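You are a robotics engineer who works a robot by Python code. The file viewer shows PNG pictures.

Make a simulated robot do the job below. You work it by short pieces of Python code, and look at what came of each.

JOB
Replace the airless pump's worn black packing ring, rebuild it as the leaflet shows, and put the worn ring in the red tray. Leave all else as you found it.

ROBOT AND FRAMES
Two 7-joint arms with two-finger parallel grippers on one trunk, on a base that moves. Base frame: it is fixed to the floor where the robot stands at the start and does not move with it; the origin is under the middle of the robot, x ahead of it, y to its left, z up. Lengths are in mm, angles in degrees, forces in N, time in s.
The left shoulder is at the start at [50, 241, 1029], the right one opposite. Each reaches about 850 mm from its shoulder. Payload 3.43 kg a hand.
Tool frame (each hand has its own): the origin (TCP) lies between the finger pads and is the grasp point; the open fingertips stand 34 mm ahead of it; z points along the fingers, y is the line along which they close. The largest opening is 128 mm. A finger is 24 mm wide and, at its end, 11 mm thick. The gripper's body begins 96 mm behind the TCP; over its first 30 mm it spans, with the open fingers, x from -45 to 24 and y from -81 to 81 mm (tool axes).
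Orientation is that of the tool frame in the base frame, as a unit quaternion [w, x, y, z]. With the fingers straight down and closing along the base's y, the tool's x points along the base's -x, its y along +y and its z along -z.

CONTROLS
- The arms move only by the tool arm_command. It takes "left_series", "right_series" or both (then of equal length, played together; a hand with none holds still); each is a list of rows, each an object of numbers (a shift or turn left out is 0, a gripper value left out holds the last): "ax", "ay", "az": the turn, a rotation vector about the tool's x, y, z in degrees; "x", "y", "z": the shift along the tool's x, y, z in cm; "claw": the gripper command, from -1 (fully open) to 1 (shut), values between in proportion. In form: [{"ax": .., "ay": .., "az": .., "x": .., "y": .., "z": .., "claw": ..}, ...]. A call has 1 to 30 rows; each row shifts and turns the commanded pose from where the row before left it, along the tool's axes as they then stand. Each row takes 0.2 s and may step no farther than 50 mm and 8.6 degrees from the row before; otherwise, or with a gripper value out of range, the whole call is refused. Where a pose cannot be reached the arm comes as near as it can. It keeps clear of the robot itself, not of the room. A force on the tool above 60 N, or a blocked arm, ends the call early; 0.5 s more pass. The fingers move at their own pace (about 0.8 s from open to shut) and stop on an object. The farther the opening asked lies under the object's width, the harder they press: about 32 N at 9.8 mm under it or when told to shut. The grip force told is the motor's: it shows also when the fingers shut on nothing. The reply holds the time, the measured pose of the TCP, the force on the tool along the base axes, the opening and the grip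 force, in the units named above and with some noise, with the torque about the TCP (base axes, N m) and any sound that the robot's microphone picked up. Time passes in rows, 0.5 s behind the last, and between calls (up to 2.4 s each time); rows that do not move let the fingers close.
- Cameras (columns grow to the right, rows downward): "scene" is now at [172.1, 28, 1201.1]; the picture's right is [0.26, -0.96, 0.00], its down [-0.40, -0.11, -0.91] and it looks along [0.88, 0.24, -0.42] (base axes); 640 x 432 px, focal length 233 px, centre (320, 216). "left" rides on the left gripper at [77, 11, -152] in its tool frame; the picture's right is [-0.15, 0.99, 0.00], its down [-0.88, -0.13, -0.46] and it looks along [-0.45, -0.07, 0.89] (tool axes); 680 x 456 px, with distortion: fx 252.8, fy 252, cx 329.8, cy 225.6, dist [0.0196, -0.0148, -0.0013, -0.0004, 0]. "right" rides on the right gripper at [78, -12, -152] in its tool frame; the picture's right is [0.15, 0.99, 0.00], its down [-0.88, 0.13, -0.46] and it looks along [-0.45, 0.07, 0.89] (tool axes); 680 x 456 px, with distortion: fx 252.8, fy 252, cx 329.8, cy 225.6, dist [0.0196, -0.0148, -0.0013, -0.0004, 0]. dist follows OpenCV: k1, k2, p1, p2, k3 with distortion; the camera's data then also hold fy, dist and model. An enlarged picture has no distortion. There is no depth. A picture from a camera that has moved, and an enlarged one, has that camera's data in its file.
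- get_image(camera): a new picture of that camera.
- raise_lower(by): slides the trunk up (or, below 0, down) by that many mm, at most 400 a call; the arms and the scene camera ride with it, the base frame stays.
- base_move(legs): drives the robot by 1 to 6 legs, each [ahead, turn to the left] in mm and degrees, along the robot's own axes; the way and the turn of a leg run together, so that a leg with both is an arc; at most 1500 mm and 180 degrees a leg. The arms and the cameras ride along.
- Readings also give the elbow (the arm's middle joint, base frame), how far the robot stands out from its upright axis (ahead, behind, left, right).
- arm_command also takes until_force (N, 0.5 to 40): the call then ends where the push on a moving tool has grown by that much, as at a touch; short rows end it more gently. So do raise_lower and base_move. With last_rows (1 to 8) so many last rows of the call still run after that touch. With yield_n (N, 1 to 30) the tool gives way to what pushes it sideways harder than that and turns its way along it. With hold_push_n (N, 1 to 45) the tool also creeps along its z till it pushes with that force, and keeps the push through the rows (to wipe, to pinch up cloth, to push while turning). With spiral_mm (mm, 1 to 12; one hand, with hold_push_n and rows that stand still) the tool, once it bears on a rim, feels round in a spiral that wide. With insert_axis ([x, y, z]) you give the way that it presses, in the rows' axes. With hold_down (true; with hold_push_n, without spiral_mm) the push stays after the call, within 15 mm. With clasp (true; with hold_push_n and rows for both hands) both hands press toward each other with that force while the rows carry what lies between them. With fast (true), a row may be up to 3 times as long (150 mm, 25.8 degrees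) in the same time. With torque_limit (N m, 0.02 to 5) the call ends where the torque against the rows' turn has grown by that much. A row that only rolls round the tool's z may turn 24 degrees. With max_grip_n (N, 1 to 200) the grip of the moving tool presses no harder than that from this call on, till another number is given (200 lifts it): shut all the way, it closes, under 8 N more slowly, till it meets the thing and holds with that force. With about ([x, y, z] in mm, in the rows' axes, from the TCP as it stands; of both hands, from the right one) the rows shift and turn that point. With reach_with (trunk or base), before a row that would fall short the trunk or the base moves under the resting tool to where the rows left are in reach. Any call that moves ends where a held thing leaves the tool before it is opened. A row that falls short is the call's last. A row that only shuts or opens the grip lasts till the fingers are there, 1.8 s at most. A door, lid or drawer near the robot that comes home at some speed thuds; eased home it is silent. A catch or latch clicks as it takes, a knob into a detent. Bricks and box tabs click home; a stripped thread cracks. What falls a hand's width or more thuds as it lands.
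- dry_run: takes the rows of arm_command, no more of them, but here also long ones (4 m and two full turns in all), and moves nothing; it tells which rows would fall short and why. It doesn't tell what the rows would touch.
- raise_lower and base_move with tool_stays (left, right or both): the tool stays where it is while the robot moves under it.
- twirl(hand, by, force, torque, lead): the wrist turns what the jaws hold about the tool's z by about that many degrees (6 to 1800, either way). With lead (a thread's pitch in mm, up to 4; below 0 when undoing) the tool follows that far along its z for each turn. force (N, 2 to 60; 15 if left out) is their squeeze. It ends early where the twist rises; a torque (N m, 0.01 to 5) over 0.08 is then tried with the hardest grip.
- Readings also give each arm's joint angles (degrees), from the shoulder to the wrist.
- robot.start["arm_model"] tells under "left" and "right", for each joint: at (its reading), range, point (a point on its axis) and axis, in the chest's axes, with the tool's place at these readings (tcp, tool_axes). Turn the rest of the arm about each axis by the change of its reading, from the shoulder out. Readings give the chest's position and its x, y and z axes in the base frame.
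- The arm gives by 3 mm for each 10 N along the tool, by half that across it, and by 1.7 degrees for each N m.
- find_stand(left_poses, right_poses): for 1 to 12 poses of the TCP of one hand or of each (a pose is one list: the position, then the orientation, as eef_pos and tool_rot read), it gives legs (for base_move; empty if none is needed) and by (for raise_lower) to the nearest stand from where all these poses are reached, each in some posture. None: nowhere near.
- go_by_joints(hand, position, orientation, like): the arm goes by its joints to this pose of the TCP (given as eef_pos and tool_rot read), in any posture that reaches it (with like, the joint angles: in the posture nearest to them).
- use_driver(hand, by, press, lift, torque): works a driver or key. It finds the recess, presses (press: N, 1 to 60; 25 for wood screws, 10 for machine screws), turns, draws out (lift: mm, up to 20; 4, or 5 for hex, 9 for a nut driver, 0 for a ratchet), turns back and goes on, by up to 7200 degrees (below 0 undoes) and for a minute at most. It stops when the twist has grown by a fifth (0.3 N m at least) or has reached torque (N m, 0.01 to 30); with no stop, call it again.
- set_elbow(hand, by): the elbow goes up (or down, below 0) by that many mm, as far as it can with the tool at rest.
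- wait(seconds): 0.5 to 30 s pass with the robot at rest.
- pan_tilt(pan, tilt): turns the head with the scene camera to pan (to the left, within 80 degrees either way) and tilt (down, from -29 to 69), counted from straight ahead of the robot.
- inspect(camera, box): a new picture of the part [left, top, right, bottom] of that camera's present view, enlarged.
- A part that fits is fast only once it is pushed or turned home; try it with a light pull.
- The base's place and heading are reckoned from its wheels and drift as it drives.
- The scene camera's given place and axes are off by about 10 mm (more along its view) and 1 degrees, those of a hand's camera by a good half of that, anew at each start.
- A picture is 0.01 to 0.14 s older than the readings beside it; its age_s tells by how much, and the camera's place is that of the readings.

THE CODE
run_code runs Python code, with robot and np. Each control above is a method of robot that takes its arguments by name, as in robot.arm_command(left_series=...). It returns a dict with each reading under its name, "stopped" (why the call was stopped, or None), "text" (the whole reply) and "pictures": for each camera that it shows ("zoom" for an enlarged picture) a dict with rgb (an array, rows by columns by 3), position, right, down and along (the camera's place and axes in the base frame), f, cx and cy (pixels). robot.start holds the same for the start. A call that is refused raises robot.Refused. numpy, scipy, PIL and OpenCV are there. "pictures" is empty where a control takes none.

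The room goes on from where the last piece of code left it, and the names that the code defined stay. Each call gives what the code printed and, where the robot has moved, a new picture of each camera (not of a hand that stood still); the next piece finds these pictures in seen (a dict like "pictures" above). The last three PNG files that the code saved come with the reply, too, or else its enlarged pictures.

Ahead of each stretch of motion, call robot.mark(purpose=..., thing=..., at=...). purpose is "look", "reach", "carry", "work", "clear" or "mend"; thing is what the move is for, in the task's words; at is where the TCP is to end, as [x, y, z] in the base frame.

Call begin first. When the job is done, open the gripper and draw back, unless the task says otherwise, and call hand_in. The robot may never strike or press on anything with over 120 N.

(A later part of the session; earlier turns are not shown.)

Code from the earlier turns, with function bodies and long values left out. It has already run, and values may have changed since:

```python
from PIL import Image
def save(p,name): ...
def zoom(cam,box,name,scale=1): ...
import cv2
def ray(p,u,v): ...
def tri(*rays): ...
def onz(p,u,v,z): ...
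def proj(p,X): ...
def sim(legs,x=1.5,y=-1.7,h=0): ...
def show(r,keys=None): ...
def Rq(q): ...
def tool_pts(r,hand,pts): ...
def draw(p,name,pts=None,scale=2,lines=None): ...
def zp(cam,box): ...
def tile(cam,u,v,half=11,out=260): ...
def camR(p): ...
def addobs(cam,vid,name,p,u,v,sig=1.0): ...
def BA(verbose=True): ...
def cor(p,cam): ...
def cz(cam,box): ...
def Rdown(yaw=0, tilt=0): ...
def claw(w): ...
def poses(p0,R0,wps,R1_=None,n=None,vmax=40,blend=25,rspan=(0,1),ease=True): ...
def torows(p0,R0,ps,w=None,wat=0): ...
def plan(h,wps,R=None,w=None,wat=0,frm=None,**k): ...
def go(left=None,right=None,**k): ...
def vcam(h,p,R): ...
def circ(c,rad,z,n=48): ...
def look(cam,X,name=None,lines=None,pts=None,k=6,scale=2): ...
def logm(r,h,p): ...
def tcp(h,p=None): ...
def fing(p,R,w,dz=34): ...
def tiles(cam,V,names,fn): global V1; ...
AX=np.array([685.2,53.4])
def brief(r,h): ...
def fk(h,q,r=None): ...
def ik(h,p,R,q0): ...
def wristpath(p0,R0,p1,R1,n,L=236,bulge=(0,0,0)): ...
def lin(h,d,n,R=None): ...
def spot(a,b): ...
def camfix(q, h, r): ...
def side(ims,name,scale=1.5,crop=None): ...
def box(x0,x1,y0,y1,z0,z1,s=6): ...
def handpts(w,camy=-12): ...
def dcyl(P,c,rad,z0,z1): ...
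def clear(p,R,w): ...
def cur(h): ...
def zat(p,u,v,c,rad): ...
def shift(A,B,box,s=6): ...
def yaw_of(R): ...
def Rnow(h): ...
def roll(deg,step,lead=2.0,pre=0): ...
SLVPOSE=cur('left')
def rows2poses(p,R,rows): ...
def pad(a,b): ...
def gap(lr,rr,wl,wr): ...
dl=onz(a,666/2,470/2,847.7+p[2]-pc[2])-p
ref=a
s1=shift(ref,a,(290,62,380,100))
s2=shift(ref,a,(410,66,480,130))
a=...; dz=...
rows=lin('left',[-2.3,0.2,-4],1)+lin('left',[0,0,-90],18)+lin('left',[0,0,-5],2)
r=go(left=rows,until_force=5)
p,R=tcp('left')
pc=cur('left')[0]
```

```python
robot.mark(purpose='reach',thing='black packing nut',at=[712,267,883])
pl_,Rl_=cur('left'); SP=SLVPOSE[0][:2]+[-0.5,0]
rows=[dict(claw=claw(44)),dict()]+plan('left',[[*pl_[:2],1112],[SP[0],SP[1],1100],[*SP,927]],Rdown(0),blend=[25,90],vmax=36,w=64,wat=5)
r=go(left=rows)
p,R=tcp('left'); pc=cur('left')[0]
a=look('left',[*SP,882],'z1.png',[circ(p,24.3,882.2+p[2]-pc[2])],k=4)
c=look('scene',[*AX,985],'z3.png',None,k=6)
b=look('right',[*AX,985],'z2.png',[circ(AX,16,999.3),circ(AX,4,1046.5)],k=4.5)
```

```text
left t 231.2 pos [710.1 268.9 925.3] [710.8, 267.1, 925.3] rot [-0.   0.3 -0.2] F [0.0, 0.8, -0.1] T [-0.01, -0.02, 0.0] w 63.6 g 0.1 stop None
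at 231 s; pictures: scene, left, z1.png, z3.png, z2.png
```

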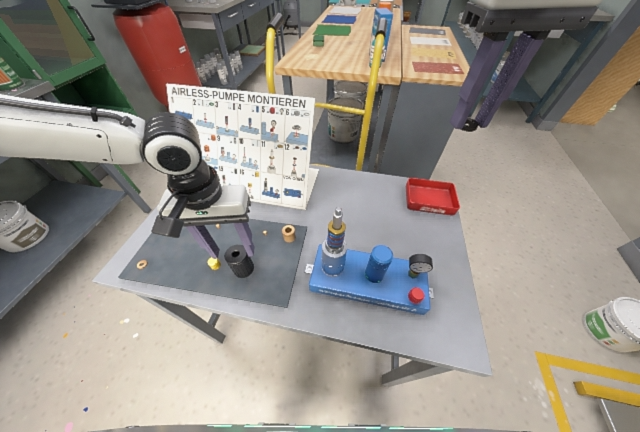

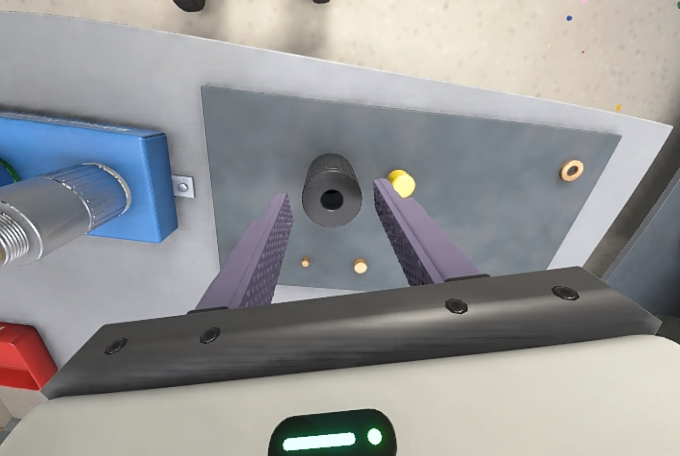

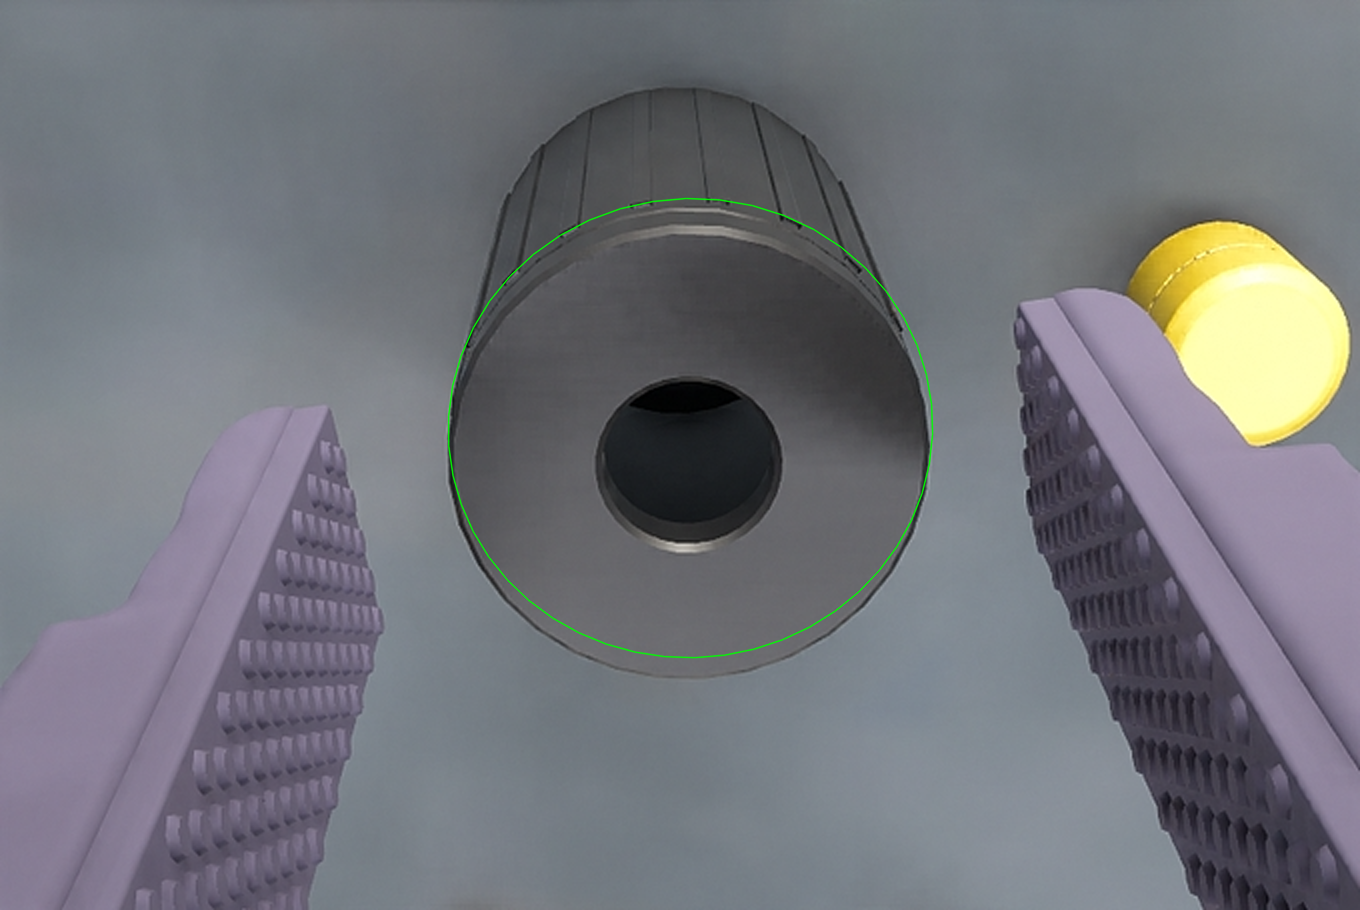

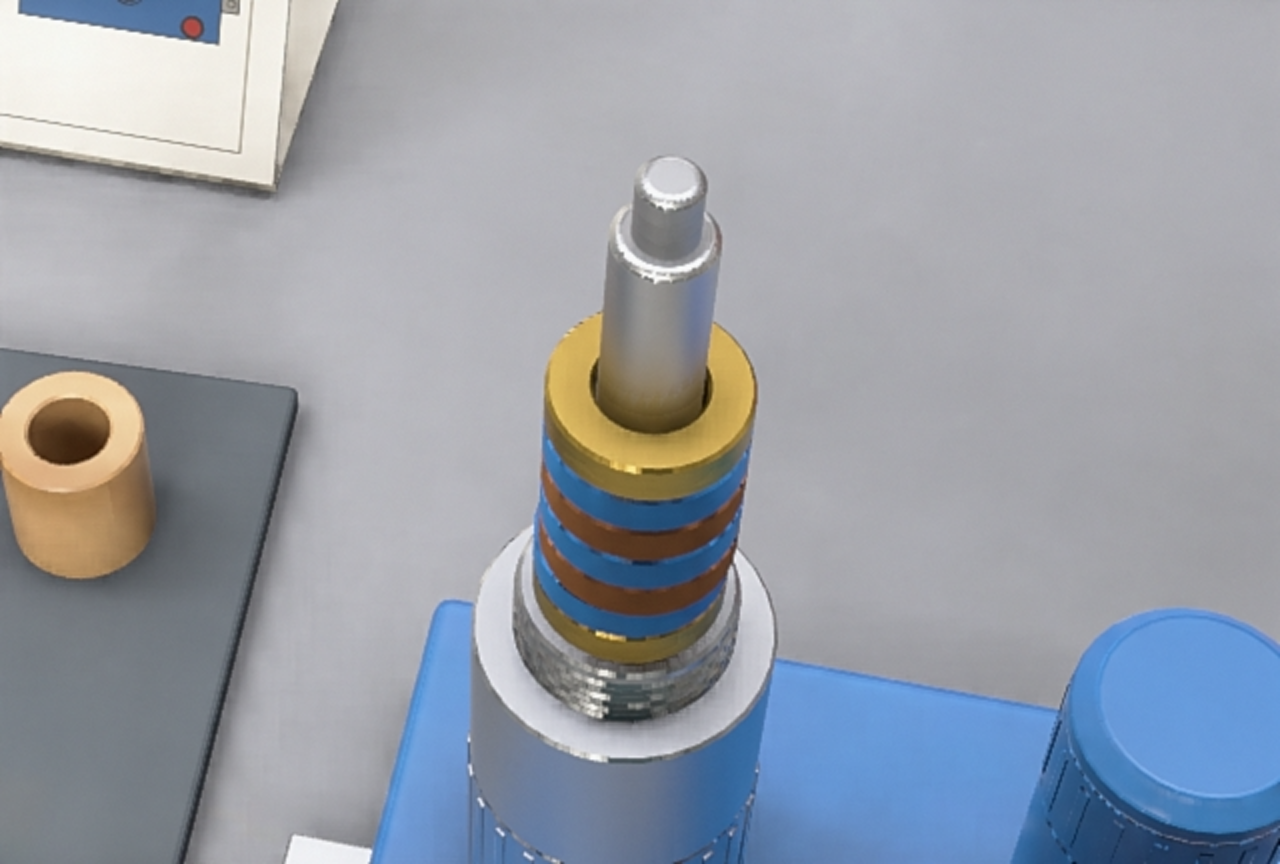

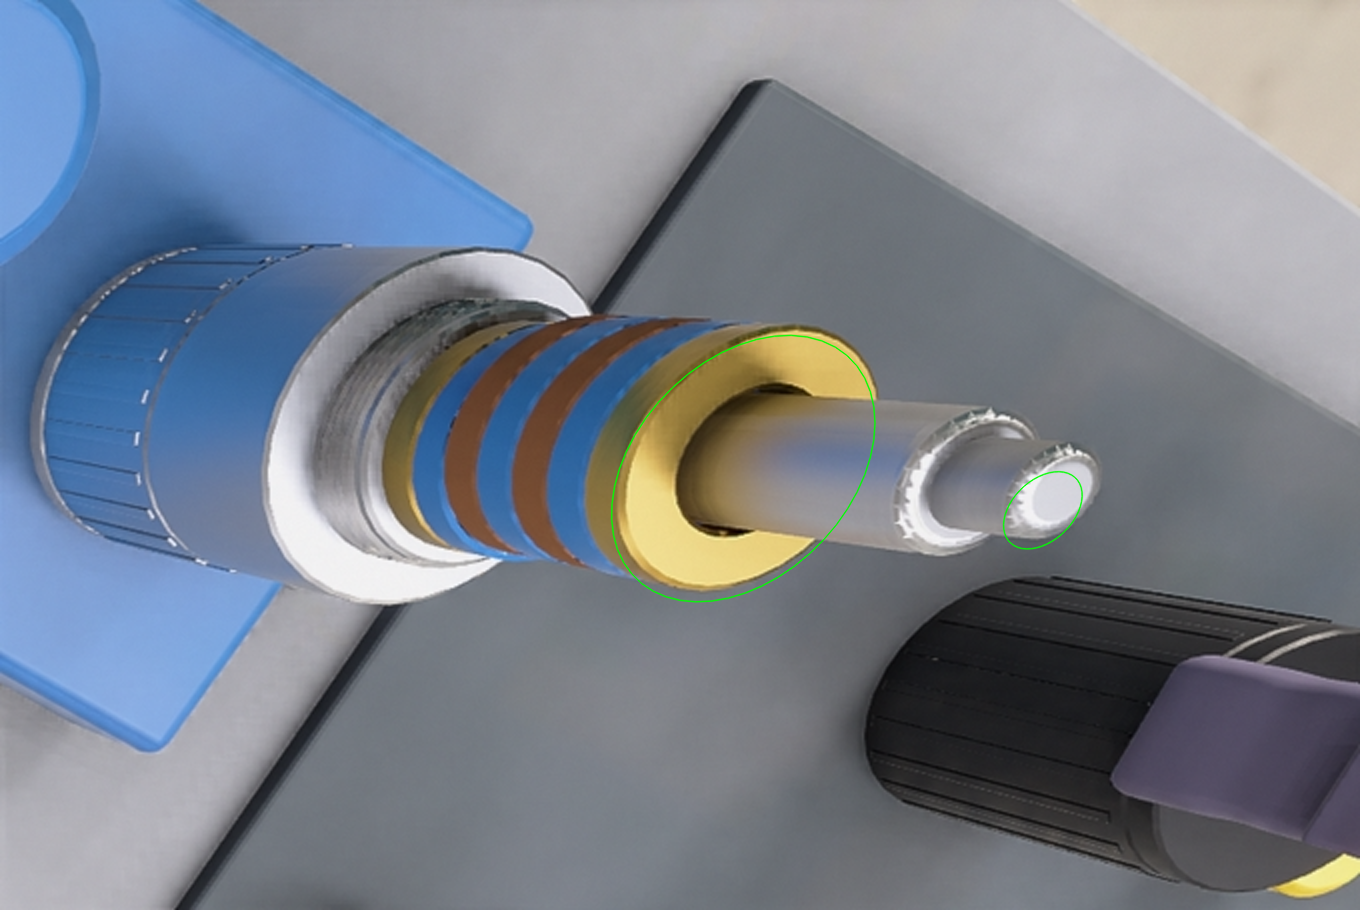

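```python
dl=onz(a,689/2,463/2,882.2+p[2]-pc[2])-p; print(dl)
R=Rnow('left'); tgt=pc+[dl[0]*.8,dl[1]*.8,0]; tgt[2]=882.5
ps=[(np.r_[tgt[:2],pc[2]-10],Rdown(0))]+[(np.r_[tgt[:2],z],Rdown(0)) for z in (900,888,882.5)]
r=go(left=torows(pc,R,ps)+[dict(claw=1.0)]); NUTG=cur('left')
p,R=tcp('left'); pc=cur('left')[0]; dz=p[2]-pc[2]
a=look('left',[p[0],p[1],p[2]-20],'z1.png',[circ(p,24.3,882.2+dz),circ(p,24,807.7+dz)],k=3.5)
```

```text
[  2.48848888  -0.46265764 -43.10018961]
left t 233.6 pos [713.1 268.2 884.2] [712.1, 268.2, 884.3] rot [-0.1 -0.3  0.3] F [-0.4, 0.1, 0.5] T [-0.01, 0.01, 0.02] w 47.1 g 31.5 stop None
at 234 s; pictures: scene, left, z1.png
```

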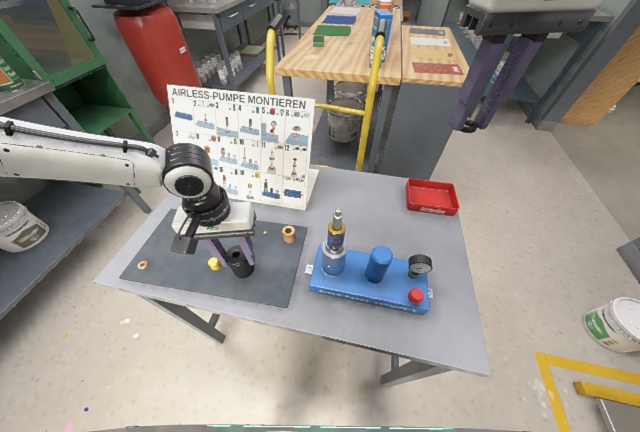

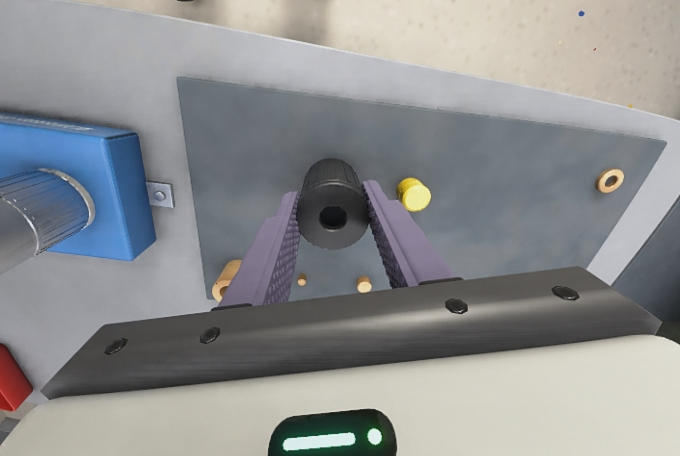

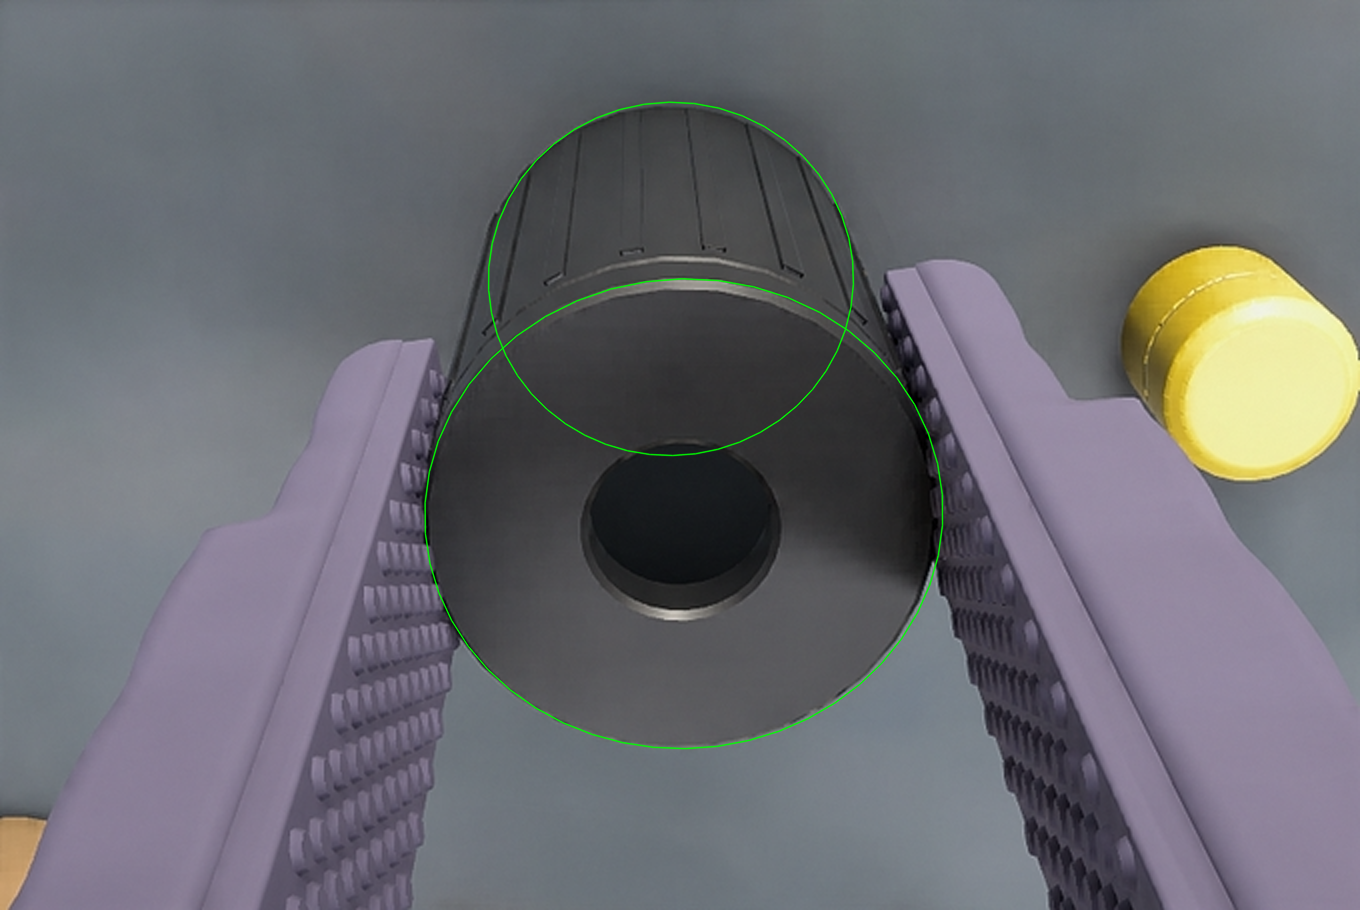

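```python
robot.mark(purpose='carry',thing='black packing nut',at=[685,53,1014])
pl_,Rl_=cur('left'); Rl_=Rnow('left')
ps=poses(pl_,Rl_,[[pl_[0],pl_[1],1160],[*AX,1165],[*AX,1090]],Rdown(65),blend=[110,30],vmax=36,rspan=(0.08,0.85))
rows=torows(pl_,Rl_,ps)
print(len(rows),max(np.linalg.norm([x['ax'],x['ay'],x['az']]) for x in rows),[p.round().tolist() for p,R in ps[-6:]])
g_=gap(*pad(rows,[]),48,32); print(g_)
dr=robot.dry_run(left_series=rows)['text']; print(dr)
if dr.startswith('every') and min(g_)>40:
    r=go(left=rows); print(r['left_joint angles'],r['left_elbow'],Rnow('left').apply([0,0,1]).round(4))
    p,R=tcp('left'); pc=cur('left')[0]; dz=p[2]-pc[2]
    a=look('left',[*AX,1000],'z1.png',[circ(p,26,927+dz),circ(p,19,943+dz),circ(p,24.3,pc[2]-76.6+dz)],k=4)
    c=look('scene',[*AX,1010],'z3.png',[circ(AX,26,927),circ(AX,24.3,pc[2]-76.6)],k=5)
    b=look('right',[*AX,1000],'z2.png',[circ(AX,26,927),circ(AX,24.3,pc[2]-76.6)],k=4)
```

```text
17 5.595459934451252 [[694.0, 127.0, 1163.0], [690.0, 93.0, 1164.0], [686.0, 61.0, 1157.0], [685.0, 53.0, 1124.0], [685.0, 53.0, 1100.0], [685.0, 53.0, 1090.0]]
[326, 320, 314, 298, 284, 275, 267, 254, 232, 204, 175, 145, 117, 89, 82, 83, 84]
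every row is in reach
left t 237.4 pos [ 687.1   51.9 1088.5] [687.9, 51.3, 1089.2] rot [ 0.1  0.3 64.8] F [0.0, -0.4, -1.8] T [-0.03, 0.0, 0.06] w 47.1 g 32.3 stop None
[124.8, 5.4, -111.6, 90.0, 126.2, -75.4, 143.4] [614.7, 337.2, 1389.8] [-4.9e-03 -8.0e-04 -1.0e+00]
at 237 s; pictures: scene, left, z1.png, z3.png, z2.png
```

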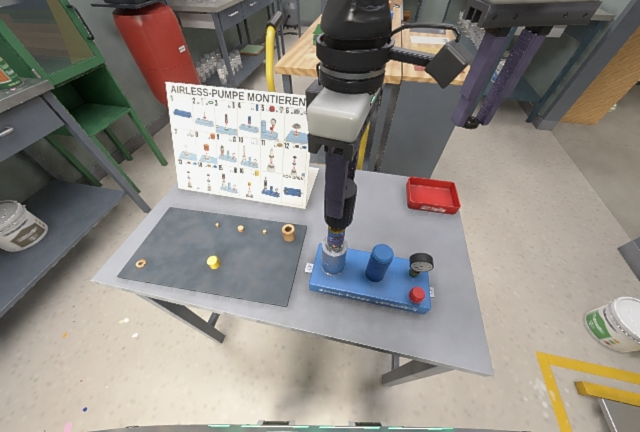

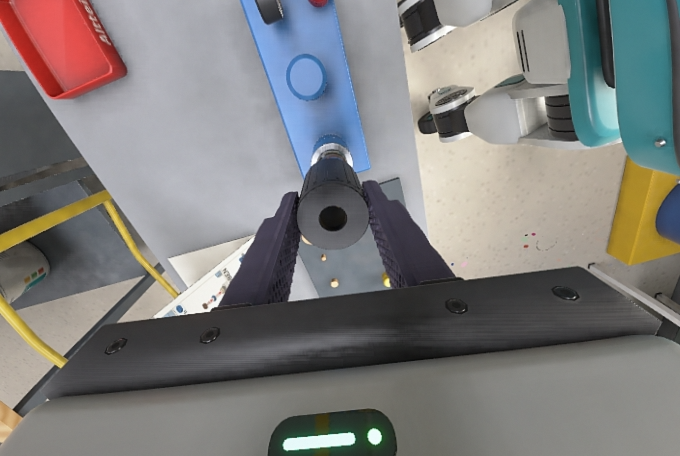

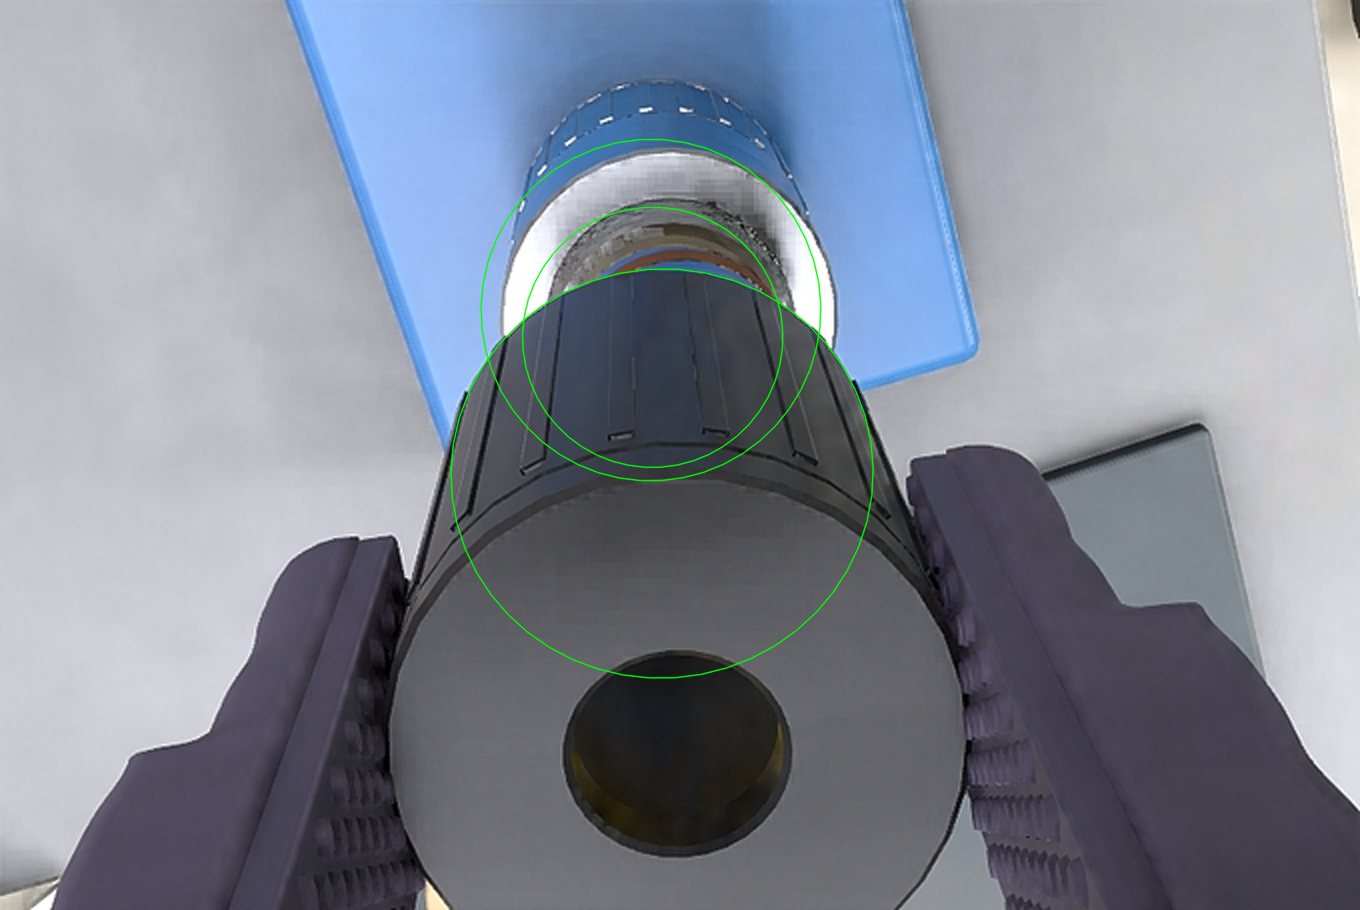

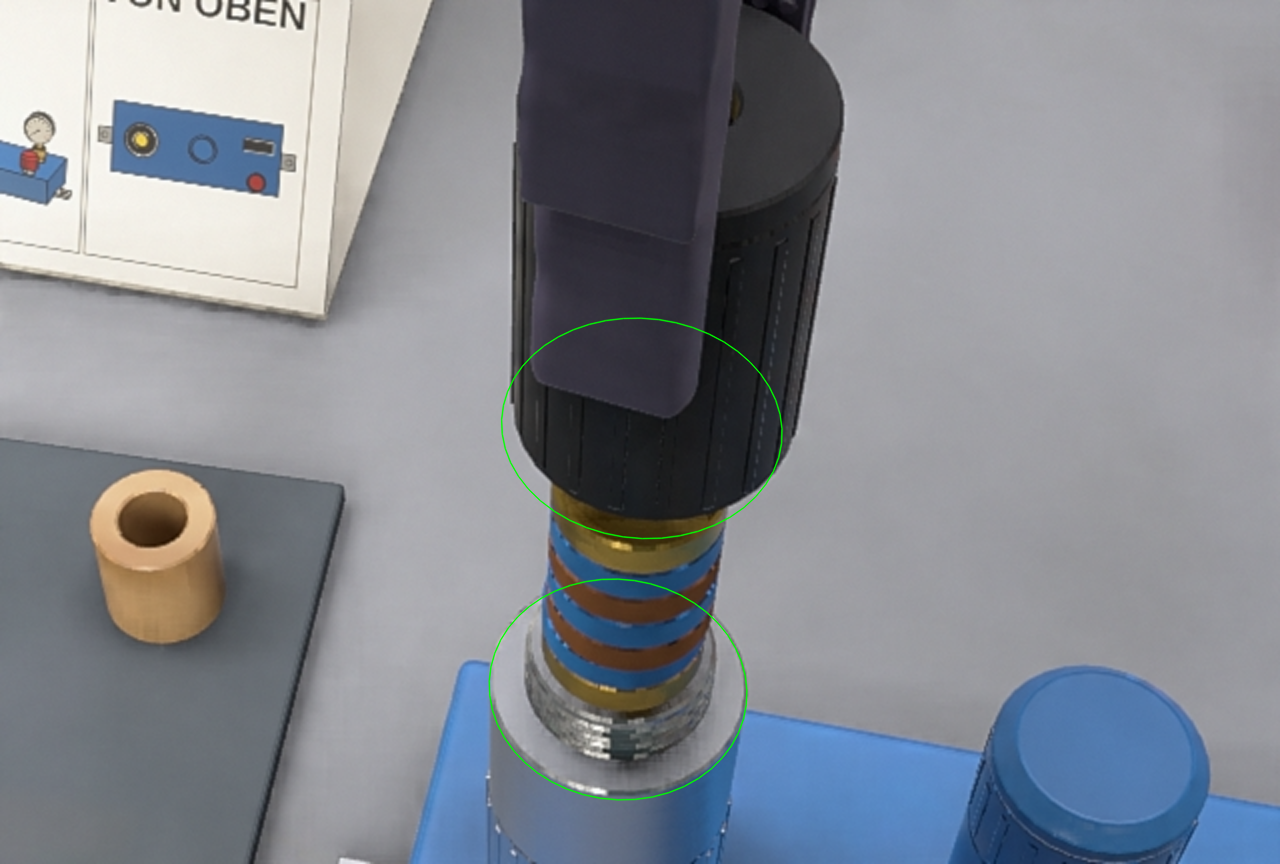

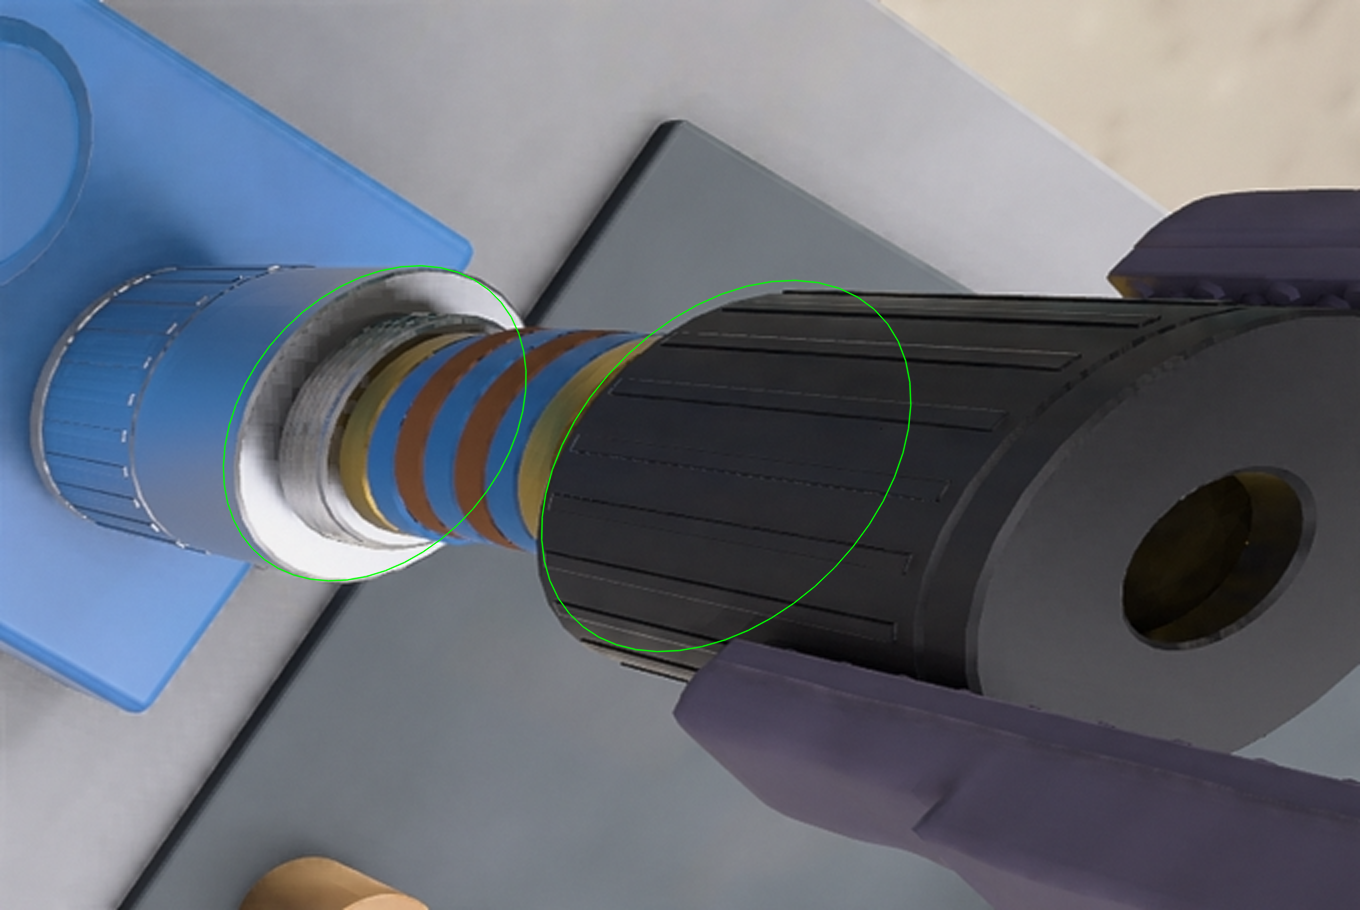

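```python
dl=onz(a,670/2,318/2,927+dz)-p; print(dl, AX-pc[:2])
d=0.5*(dl[:2]+(AX-pc[:2]))*0.9
rows=lin('left',[d[0],d[1],-4],1)+lin('left',[0,0,-65],13)+lin('left',[0,0,-10],4)
r=go(left=rows,until_force=5); print(r['left_joint angles'],Rnow('left').apply([0,0,1]).round(4))
p,R=tcp('left'); pc=cur('left')[0]; dz=p[2]-pc[2]
c=look('scene',[*AX,960],'z3.png',[circ(AX,26,927),circ(AX,24.3,937.5)],k=6)
b=look('right',[*AX,975],'z2.png',[circ(AX,26,927),circ(AX,24.3,937.5),circ(AX,24.3,1012)],k=4)
```

```text
[  -2.30023525    1.96771922 -162.0965399 ] [-2.54004705  1.97354384]
left t 241.8 pos [ 685.7   54.1 1015.2] [685.2, 53.1, 1013.3] rot [-0.1  0.2 64.7] F [0.1, 0.6, 0.2] T [-0.04, -0.06, -0.03] w 47.1 g 32.1 stop stopped in row 18 (left hand): the force on the tool changed by as much as was asked; the commanded pose now lies on the row's line, as far along as the tool got
    ["stopped in row 18 (left hand): the force on the tool changed by as much as was asked; the commanded pose now lies on the row's line, as far along as the tool got"]
[119.0, 4.0, -117.1, 94.2, 120.1, -66.2, 146.9] [-0.0027 -0.0024 -1.    ]
at 242 s; pictures: scene, left, z3.png, z2.png
```

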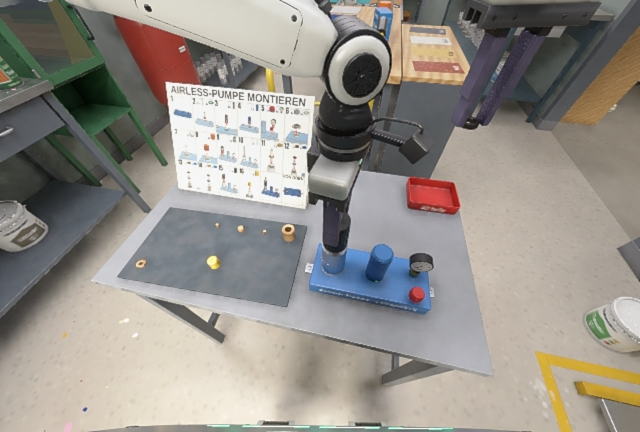

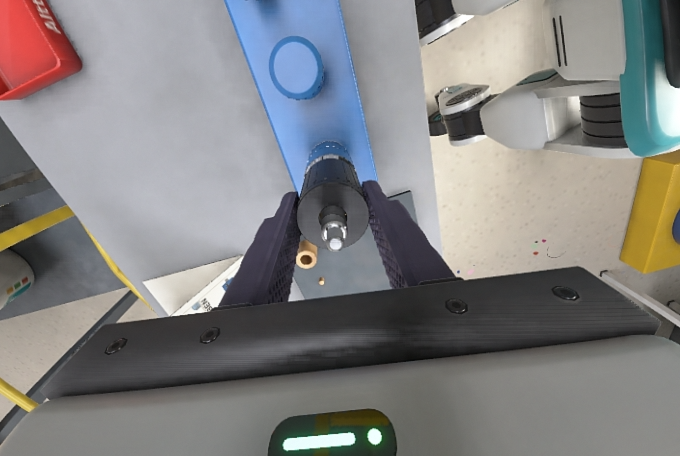

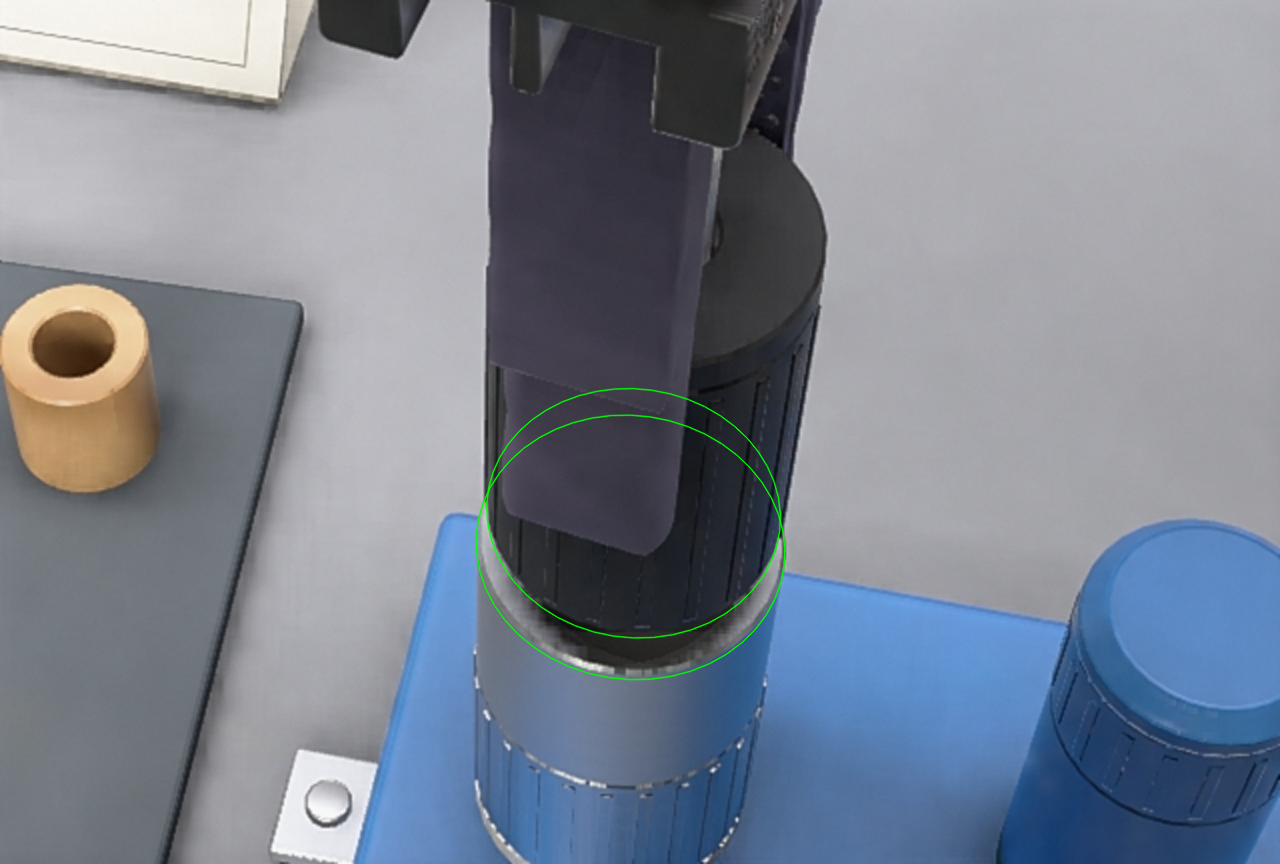

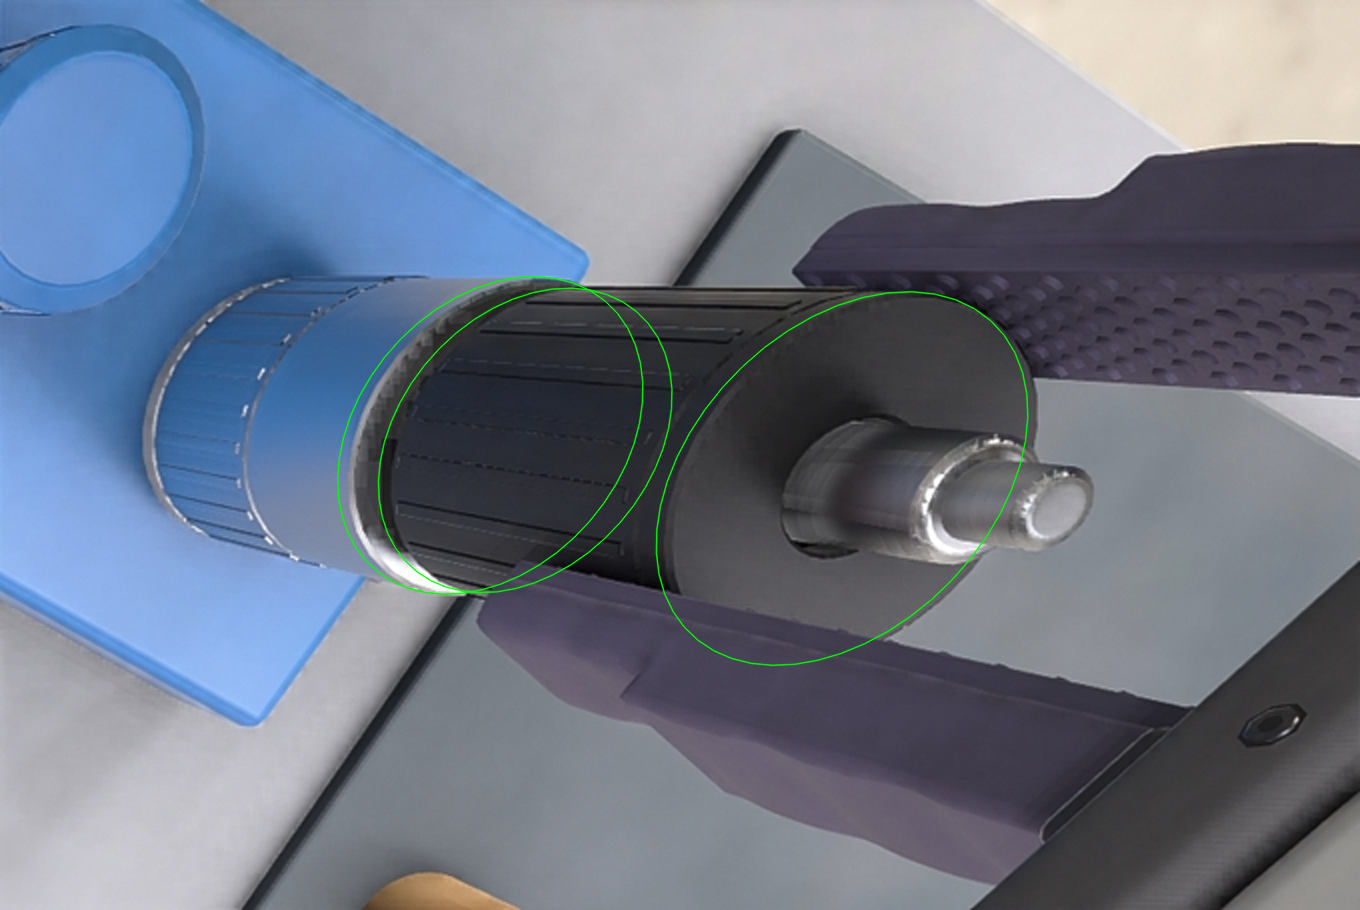

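```python
rb0=zp('right',[440,85,610,199])
robot.mark(purpose='work',thing='black packing nut',at=[685,53,1007])
rows=[dict(z=0.12)]+roll(20,10)+roll(235,17)
print(robot.dry_run(left_series=rows)['text'])
r=go(left=rows,torque_limit=0.3); print(r['left_joint angles'],r['left_elbow'],Rnow('left').apply([0,0,1]).round(4),yaw_of(Rnow('left')))
rb1=zp('right',[440,85,610,199])
def vs(ims,name,scale=2,crop=(100,355)):
    Image.fromarray(cv2.resize(np.vstack([np.asarray(i['rgb']).astype(np.uint8)[crop[0]:crop[1]] for i in ims]),None,fx=scale,fy=scale,interpolation=cv2.INTER_CUBIC)).save(name)
vs([rb0,rb1],'z1.png')
```

```text
every row is in reach
left t 245.5 pos [ 684.5   54.1 1012.9] [685.3, 54.0, 1012.6] rot [ -0.2   0.2 169.7] F [1.8, -1.1, 5.1] T [0.01, -0.19, 0.02] w 47.1 g 32.0 stop None
[100.2, 9.8, -96.2, 94.6, 99.6, -84.7, -100.8] [661.3, 355.4, 1270.5] [ 0.0019 -0.0023 -1.    ] 169.75896606934285
at 246 s; pictures: scene, left, z1.png
```

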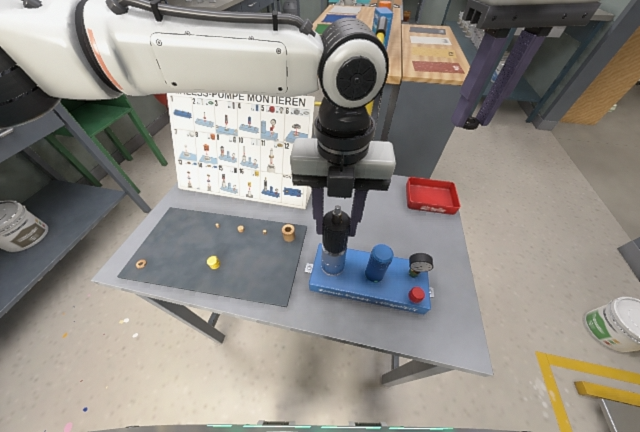

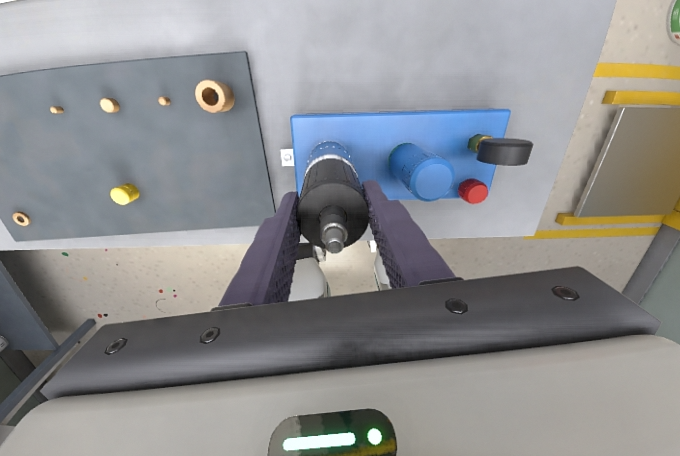

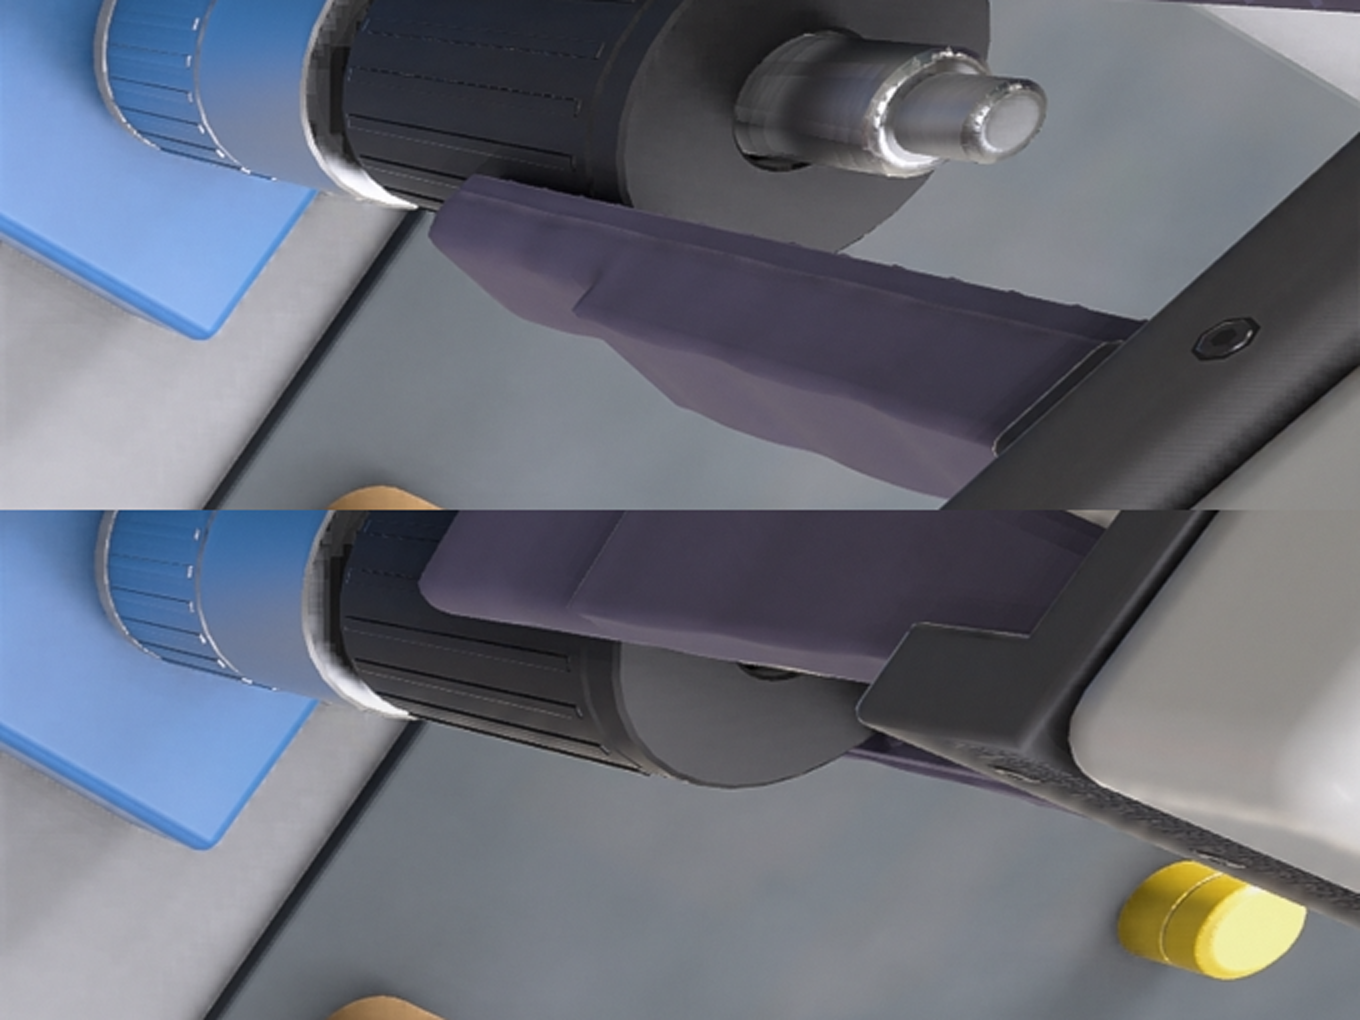

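```python
def back(deg,w=58,up=0):
    n=int(np.ceil(deg/22)); wts=np.ones(n+1); wts[0]=wts[-1]=0.5; wts*=deg/wts.sum()
    return [dict(claw=claw(w))]+[dict(az=-float(x)) for x in wts]+[dict(claw=1.0)]
def fwd(deg,step=20):
    n=int(np.ceil(deg/step)); wts=np.ones(n+1); wts[0]=wts[-1]=0.5; wts*=deg/wts.sum()
    return [dict(az=float(x),z=float(x)/360*0.2) for x in wts]
TURN=255
def stat(r): print('   ',r['left_joint angles'],r['left_elbow'],Rnow('left').apply([0,0,1]).round(4),round(yaw_of(Rnow('left')),1),'turned',TURN)
for i in range(2):
    r=go(left=back(255)); stat(r)
    if r['stopped'] or r['left_elbow'][2]<1215: break
    r=go(left=fwd(255),torque_limit=0.3); TURN+=255; stat(r)
    if r['stopped'] or r['left_elbow'][2]<1215: break
rb2=zp('right',[440,85,610,199]); vs([rb0,rb1,rb2],'z1.png',2,(40,230))
```

```text
left t 250.8 pos [ 684.9   54.5 1010.7] [685.8, 53.3, 1011.0] rot [ 0.2 -0.1 65.2] F [2.7, -1.4, 0.0] T [0.04, 0.01, -0.02] w 48.6 g 32.3 stop None
    [117.8, 4.2, -116.2, 94.3, 118.4, -66.9, 148.3] [635.7, 329.8, 1356.9] [-0.0015  0.0032 -1.    ] 65.2 turned 255
left t 254.2 pos [ 684.6   54.4 1009.3] [685.5, 53.0, 1008.9] rot [1.000e-01 2.000e-01 1.696e+02] F [2.5, -1.0, 0.2] T [-0.03, -0.02, 0.04] w 48.6 g 31.9 stop None
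    [99.9, 9.7, -96.1, 94.5, 99.4, -84.7, -101.0] [661.0, 353.9, 1267.6] [-9.0e-04 -2.2e-03 -1.0e+00] 169.6 turned 510
left t 258.9 pos [ 684.6   54.2 1011.2] [685.1, 52.7, 1009.2] rot [ 0.3 -0.2 64.8] F [1.6, 0.8, -0.1] T [0.07, 0.02, 0.01] w 47.5 g 32.3 stop None
    [117.1, 4.3, -115.7, 94.0, 117.8, -67.6, 148.1] [634.6, 330.6, 1352.2] [-0.0018  0.0053 -1.    ] 64.9 turned 510
left t 262.1 pos [ 684.6   54.4 1008.3] [685.0, 53.9, 1008.6] rot [-0.000e+00  1.000e-01  1.695e+02] F [2.1, -0.5, 1.5] T [-0.03, -0.19, 0.04] w 47.4 g 32.3 stop None
    [99.0, 9.7, -95.9, 94.5, 98.5, -84.9, -101.0] [661.3, 352.6, 1268.6] [-9.0e-04 -1.7e-03 -1.0e+00] 169.5 turned 765
at 262 s; pictures: scene, left, z1.png
```

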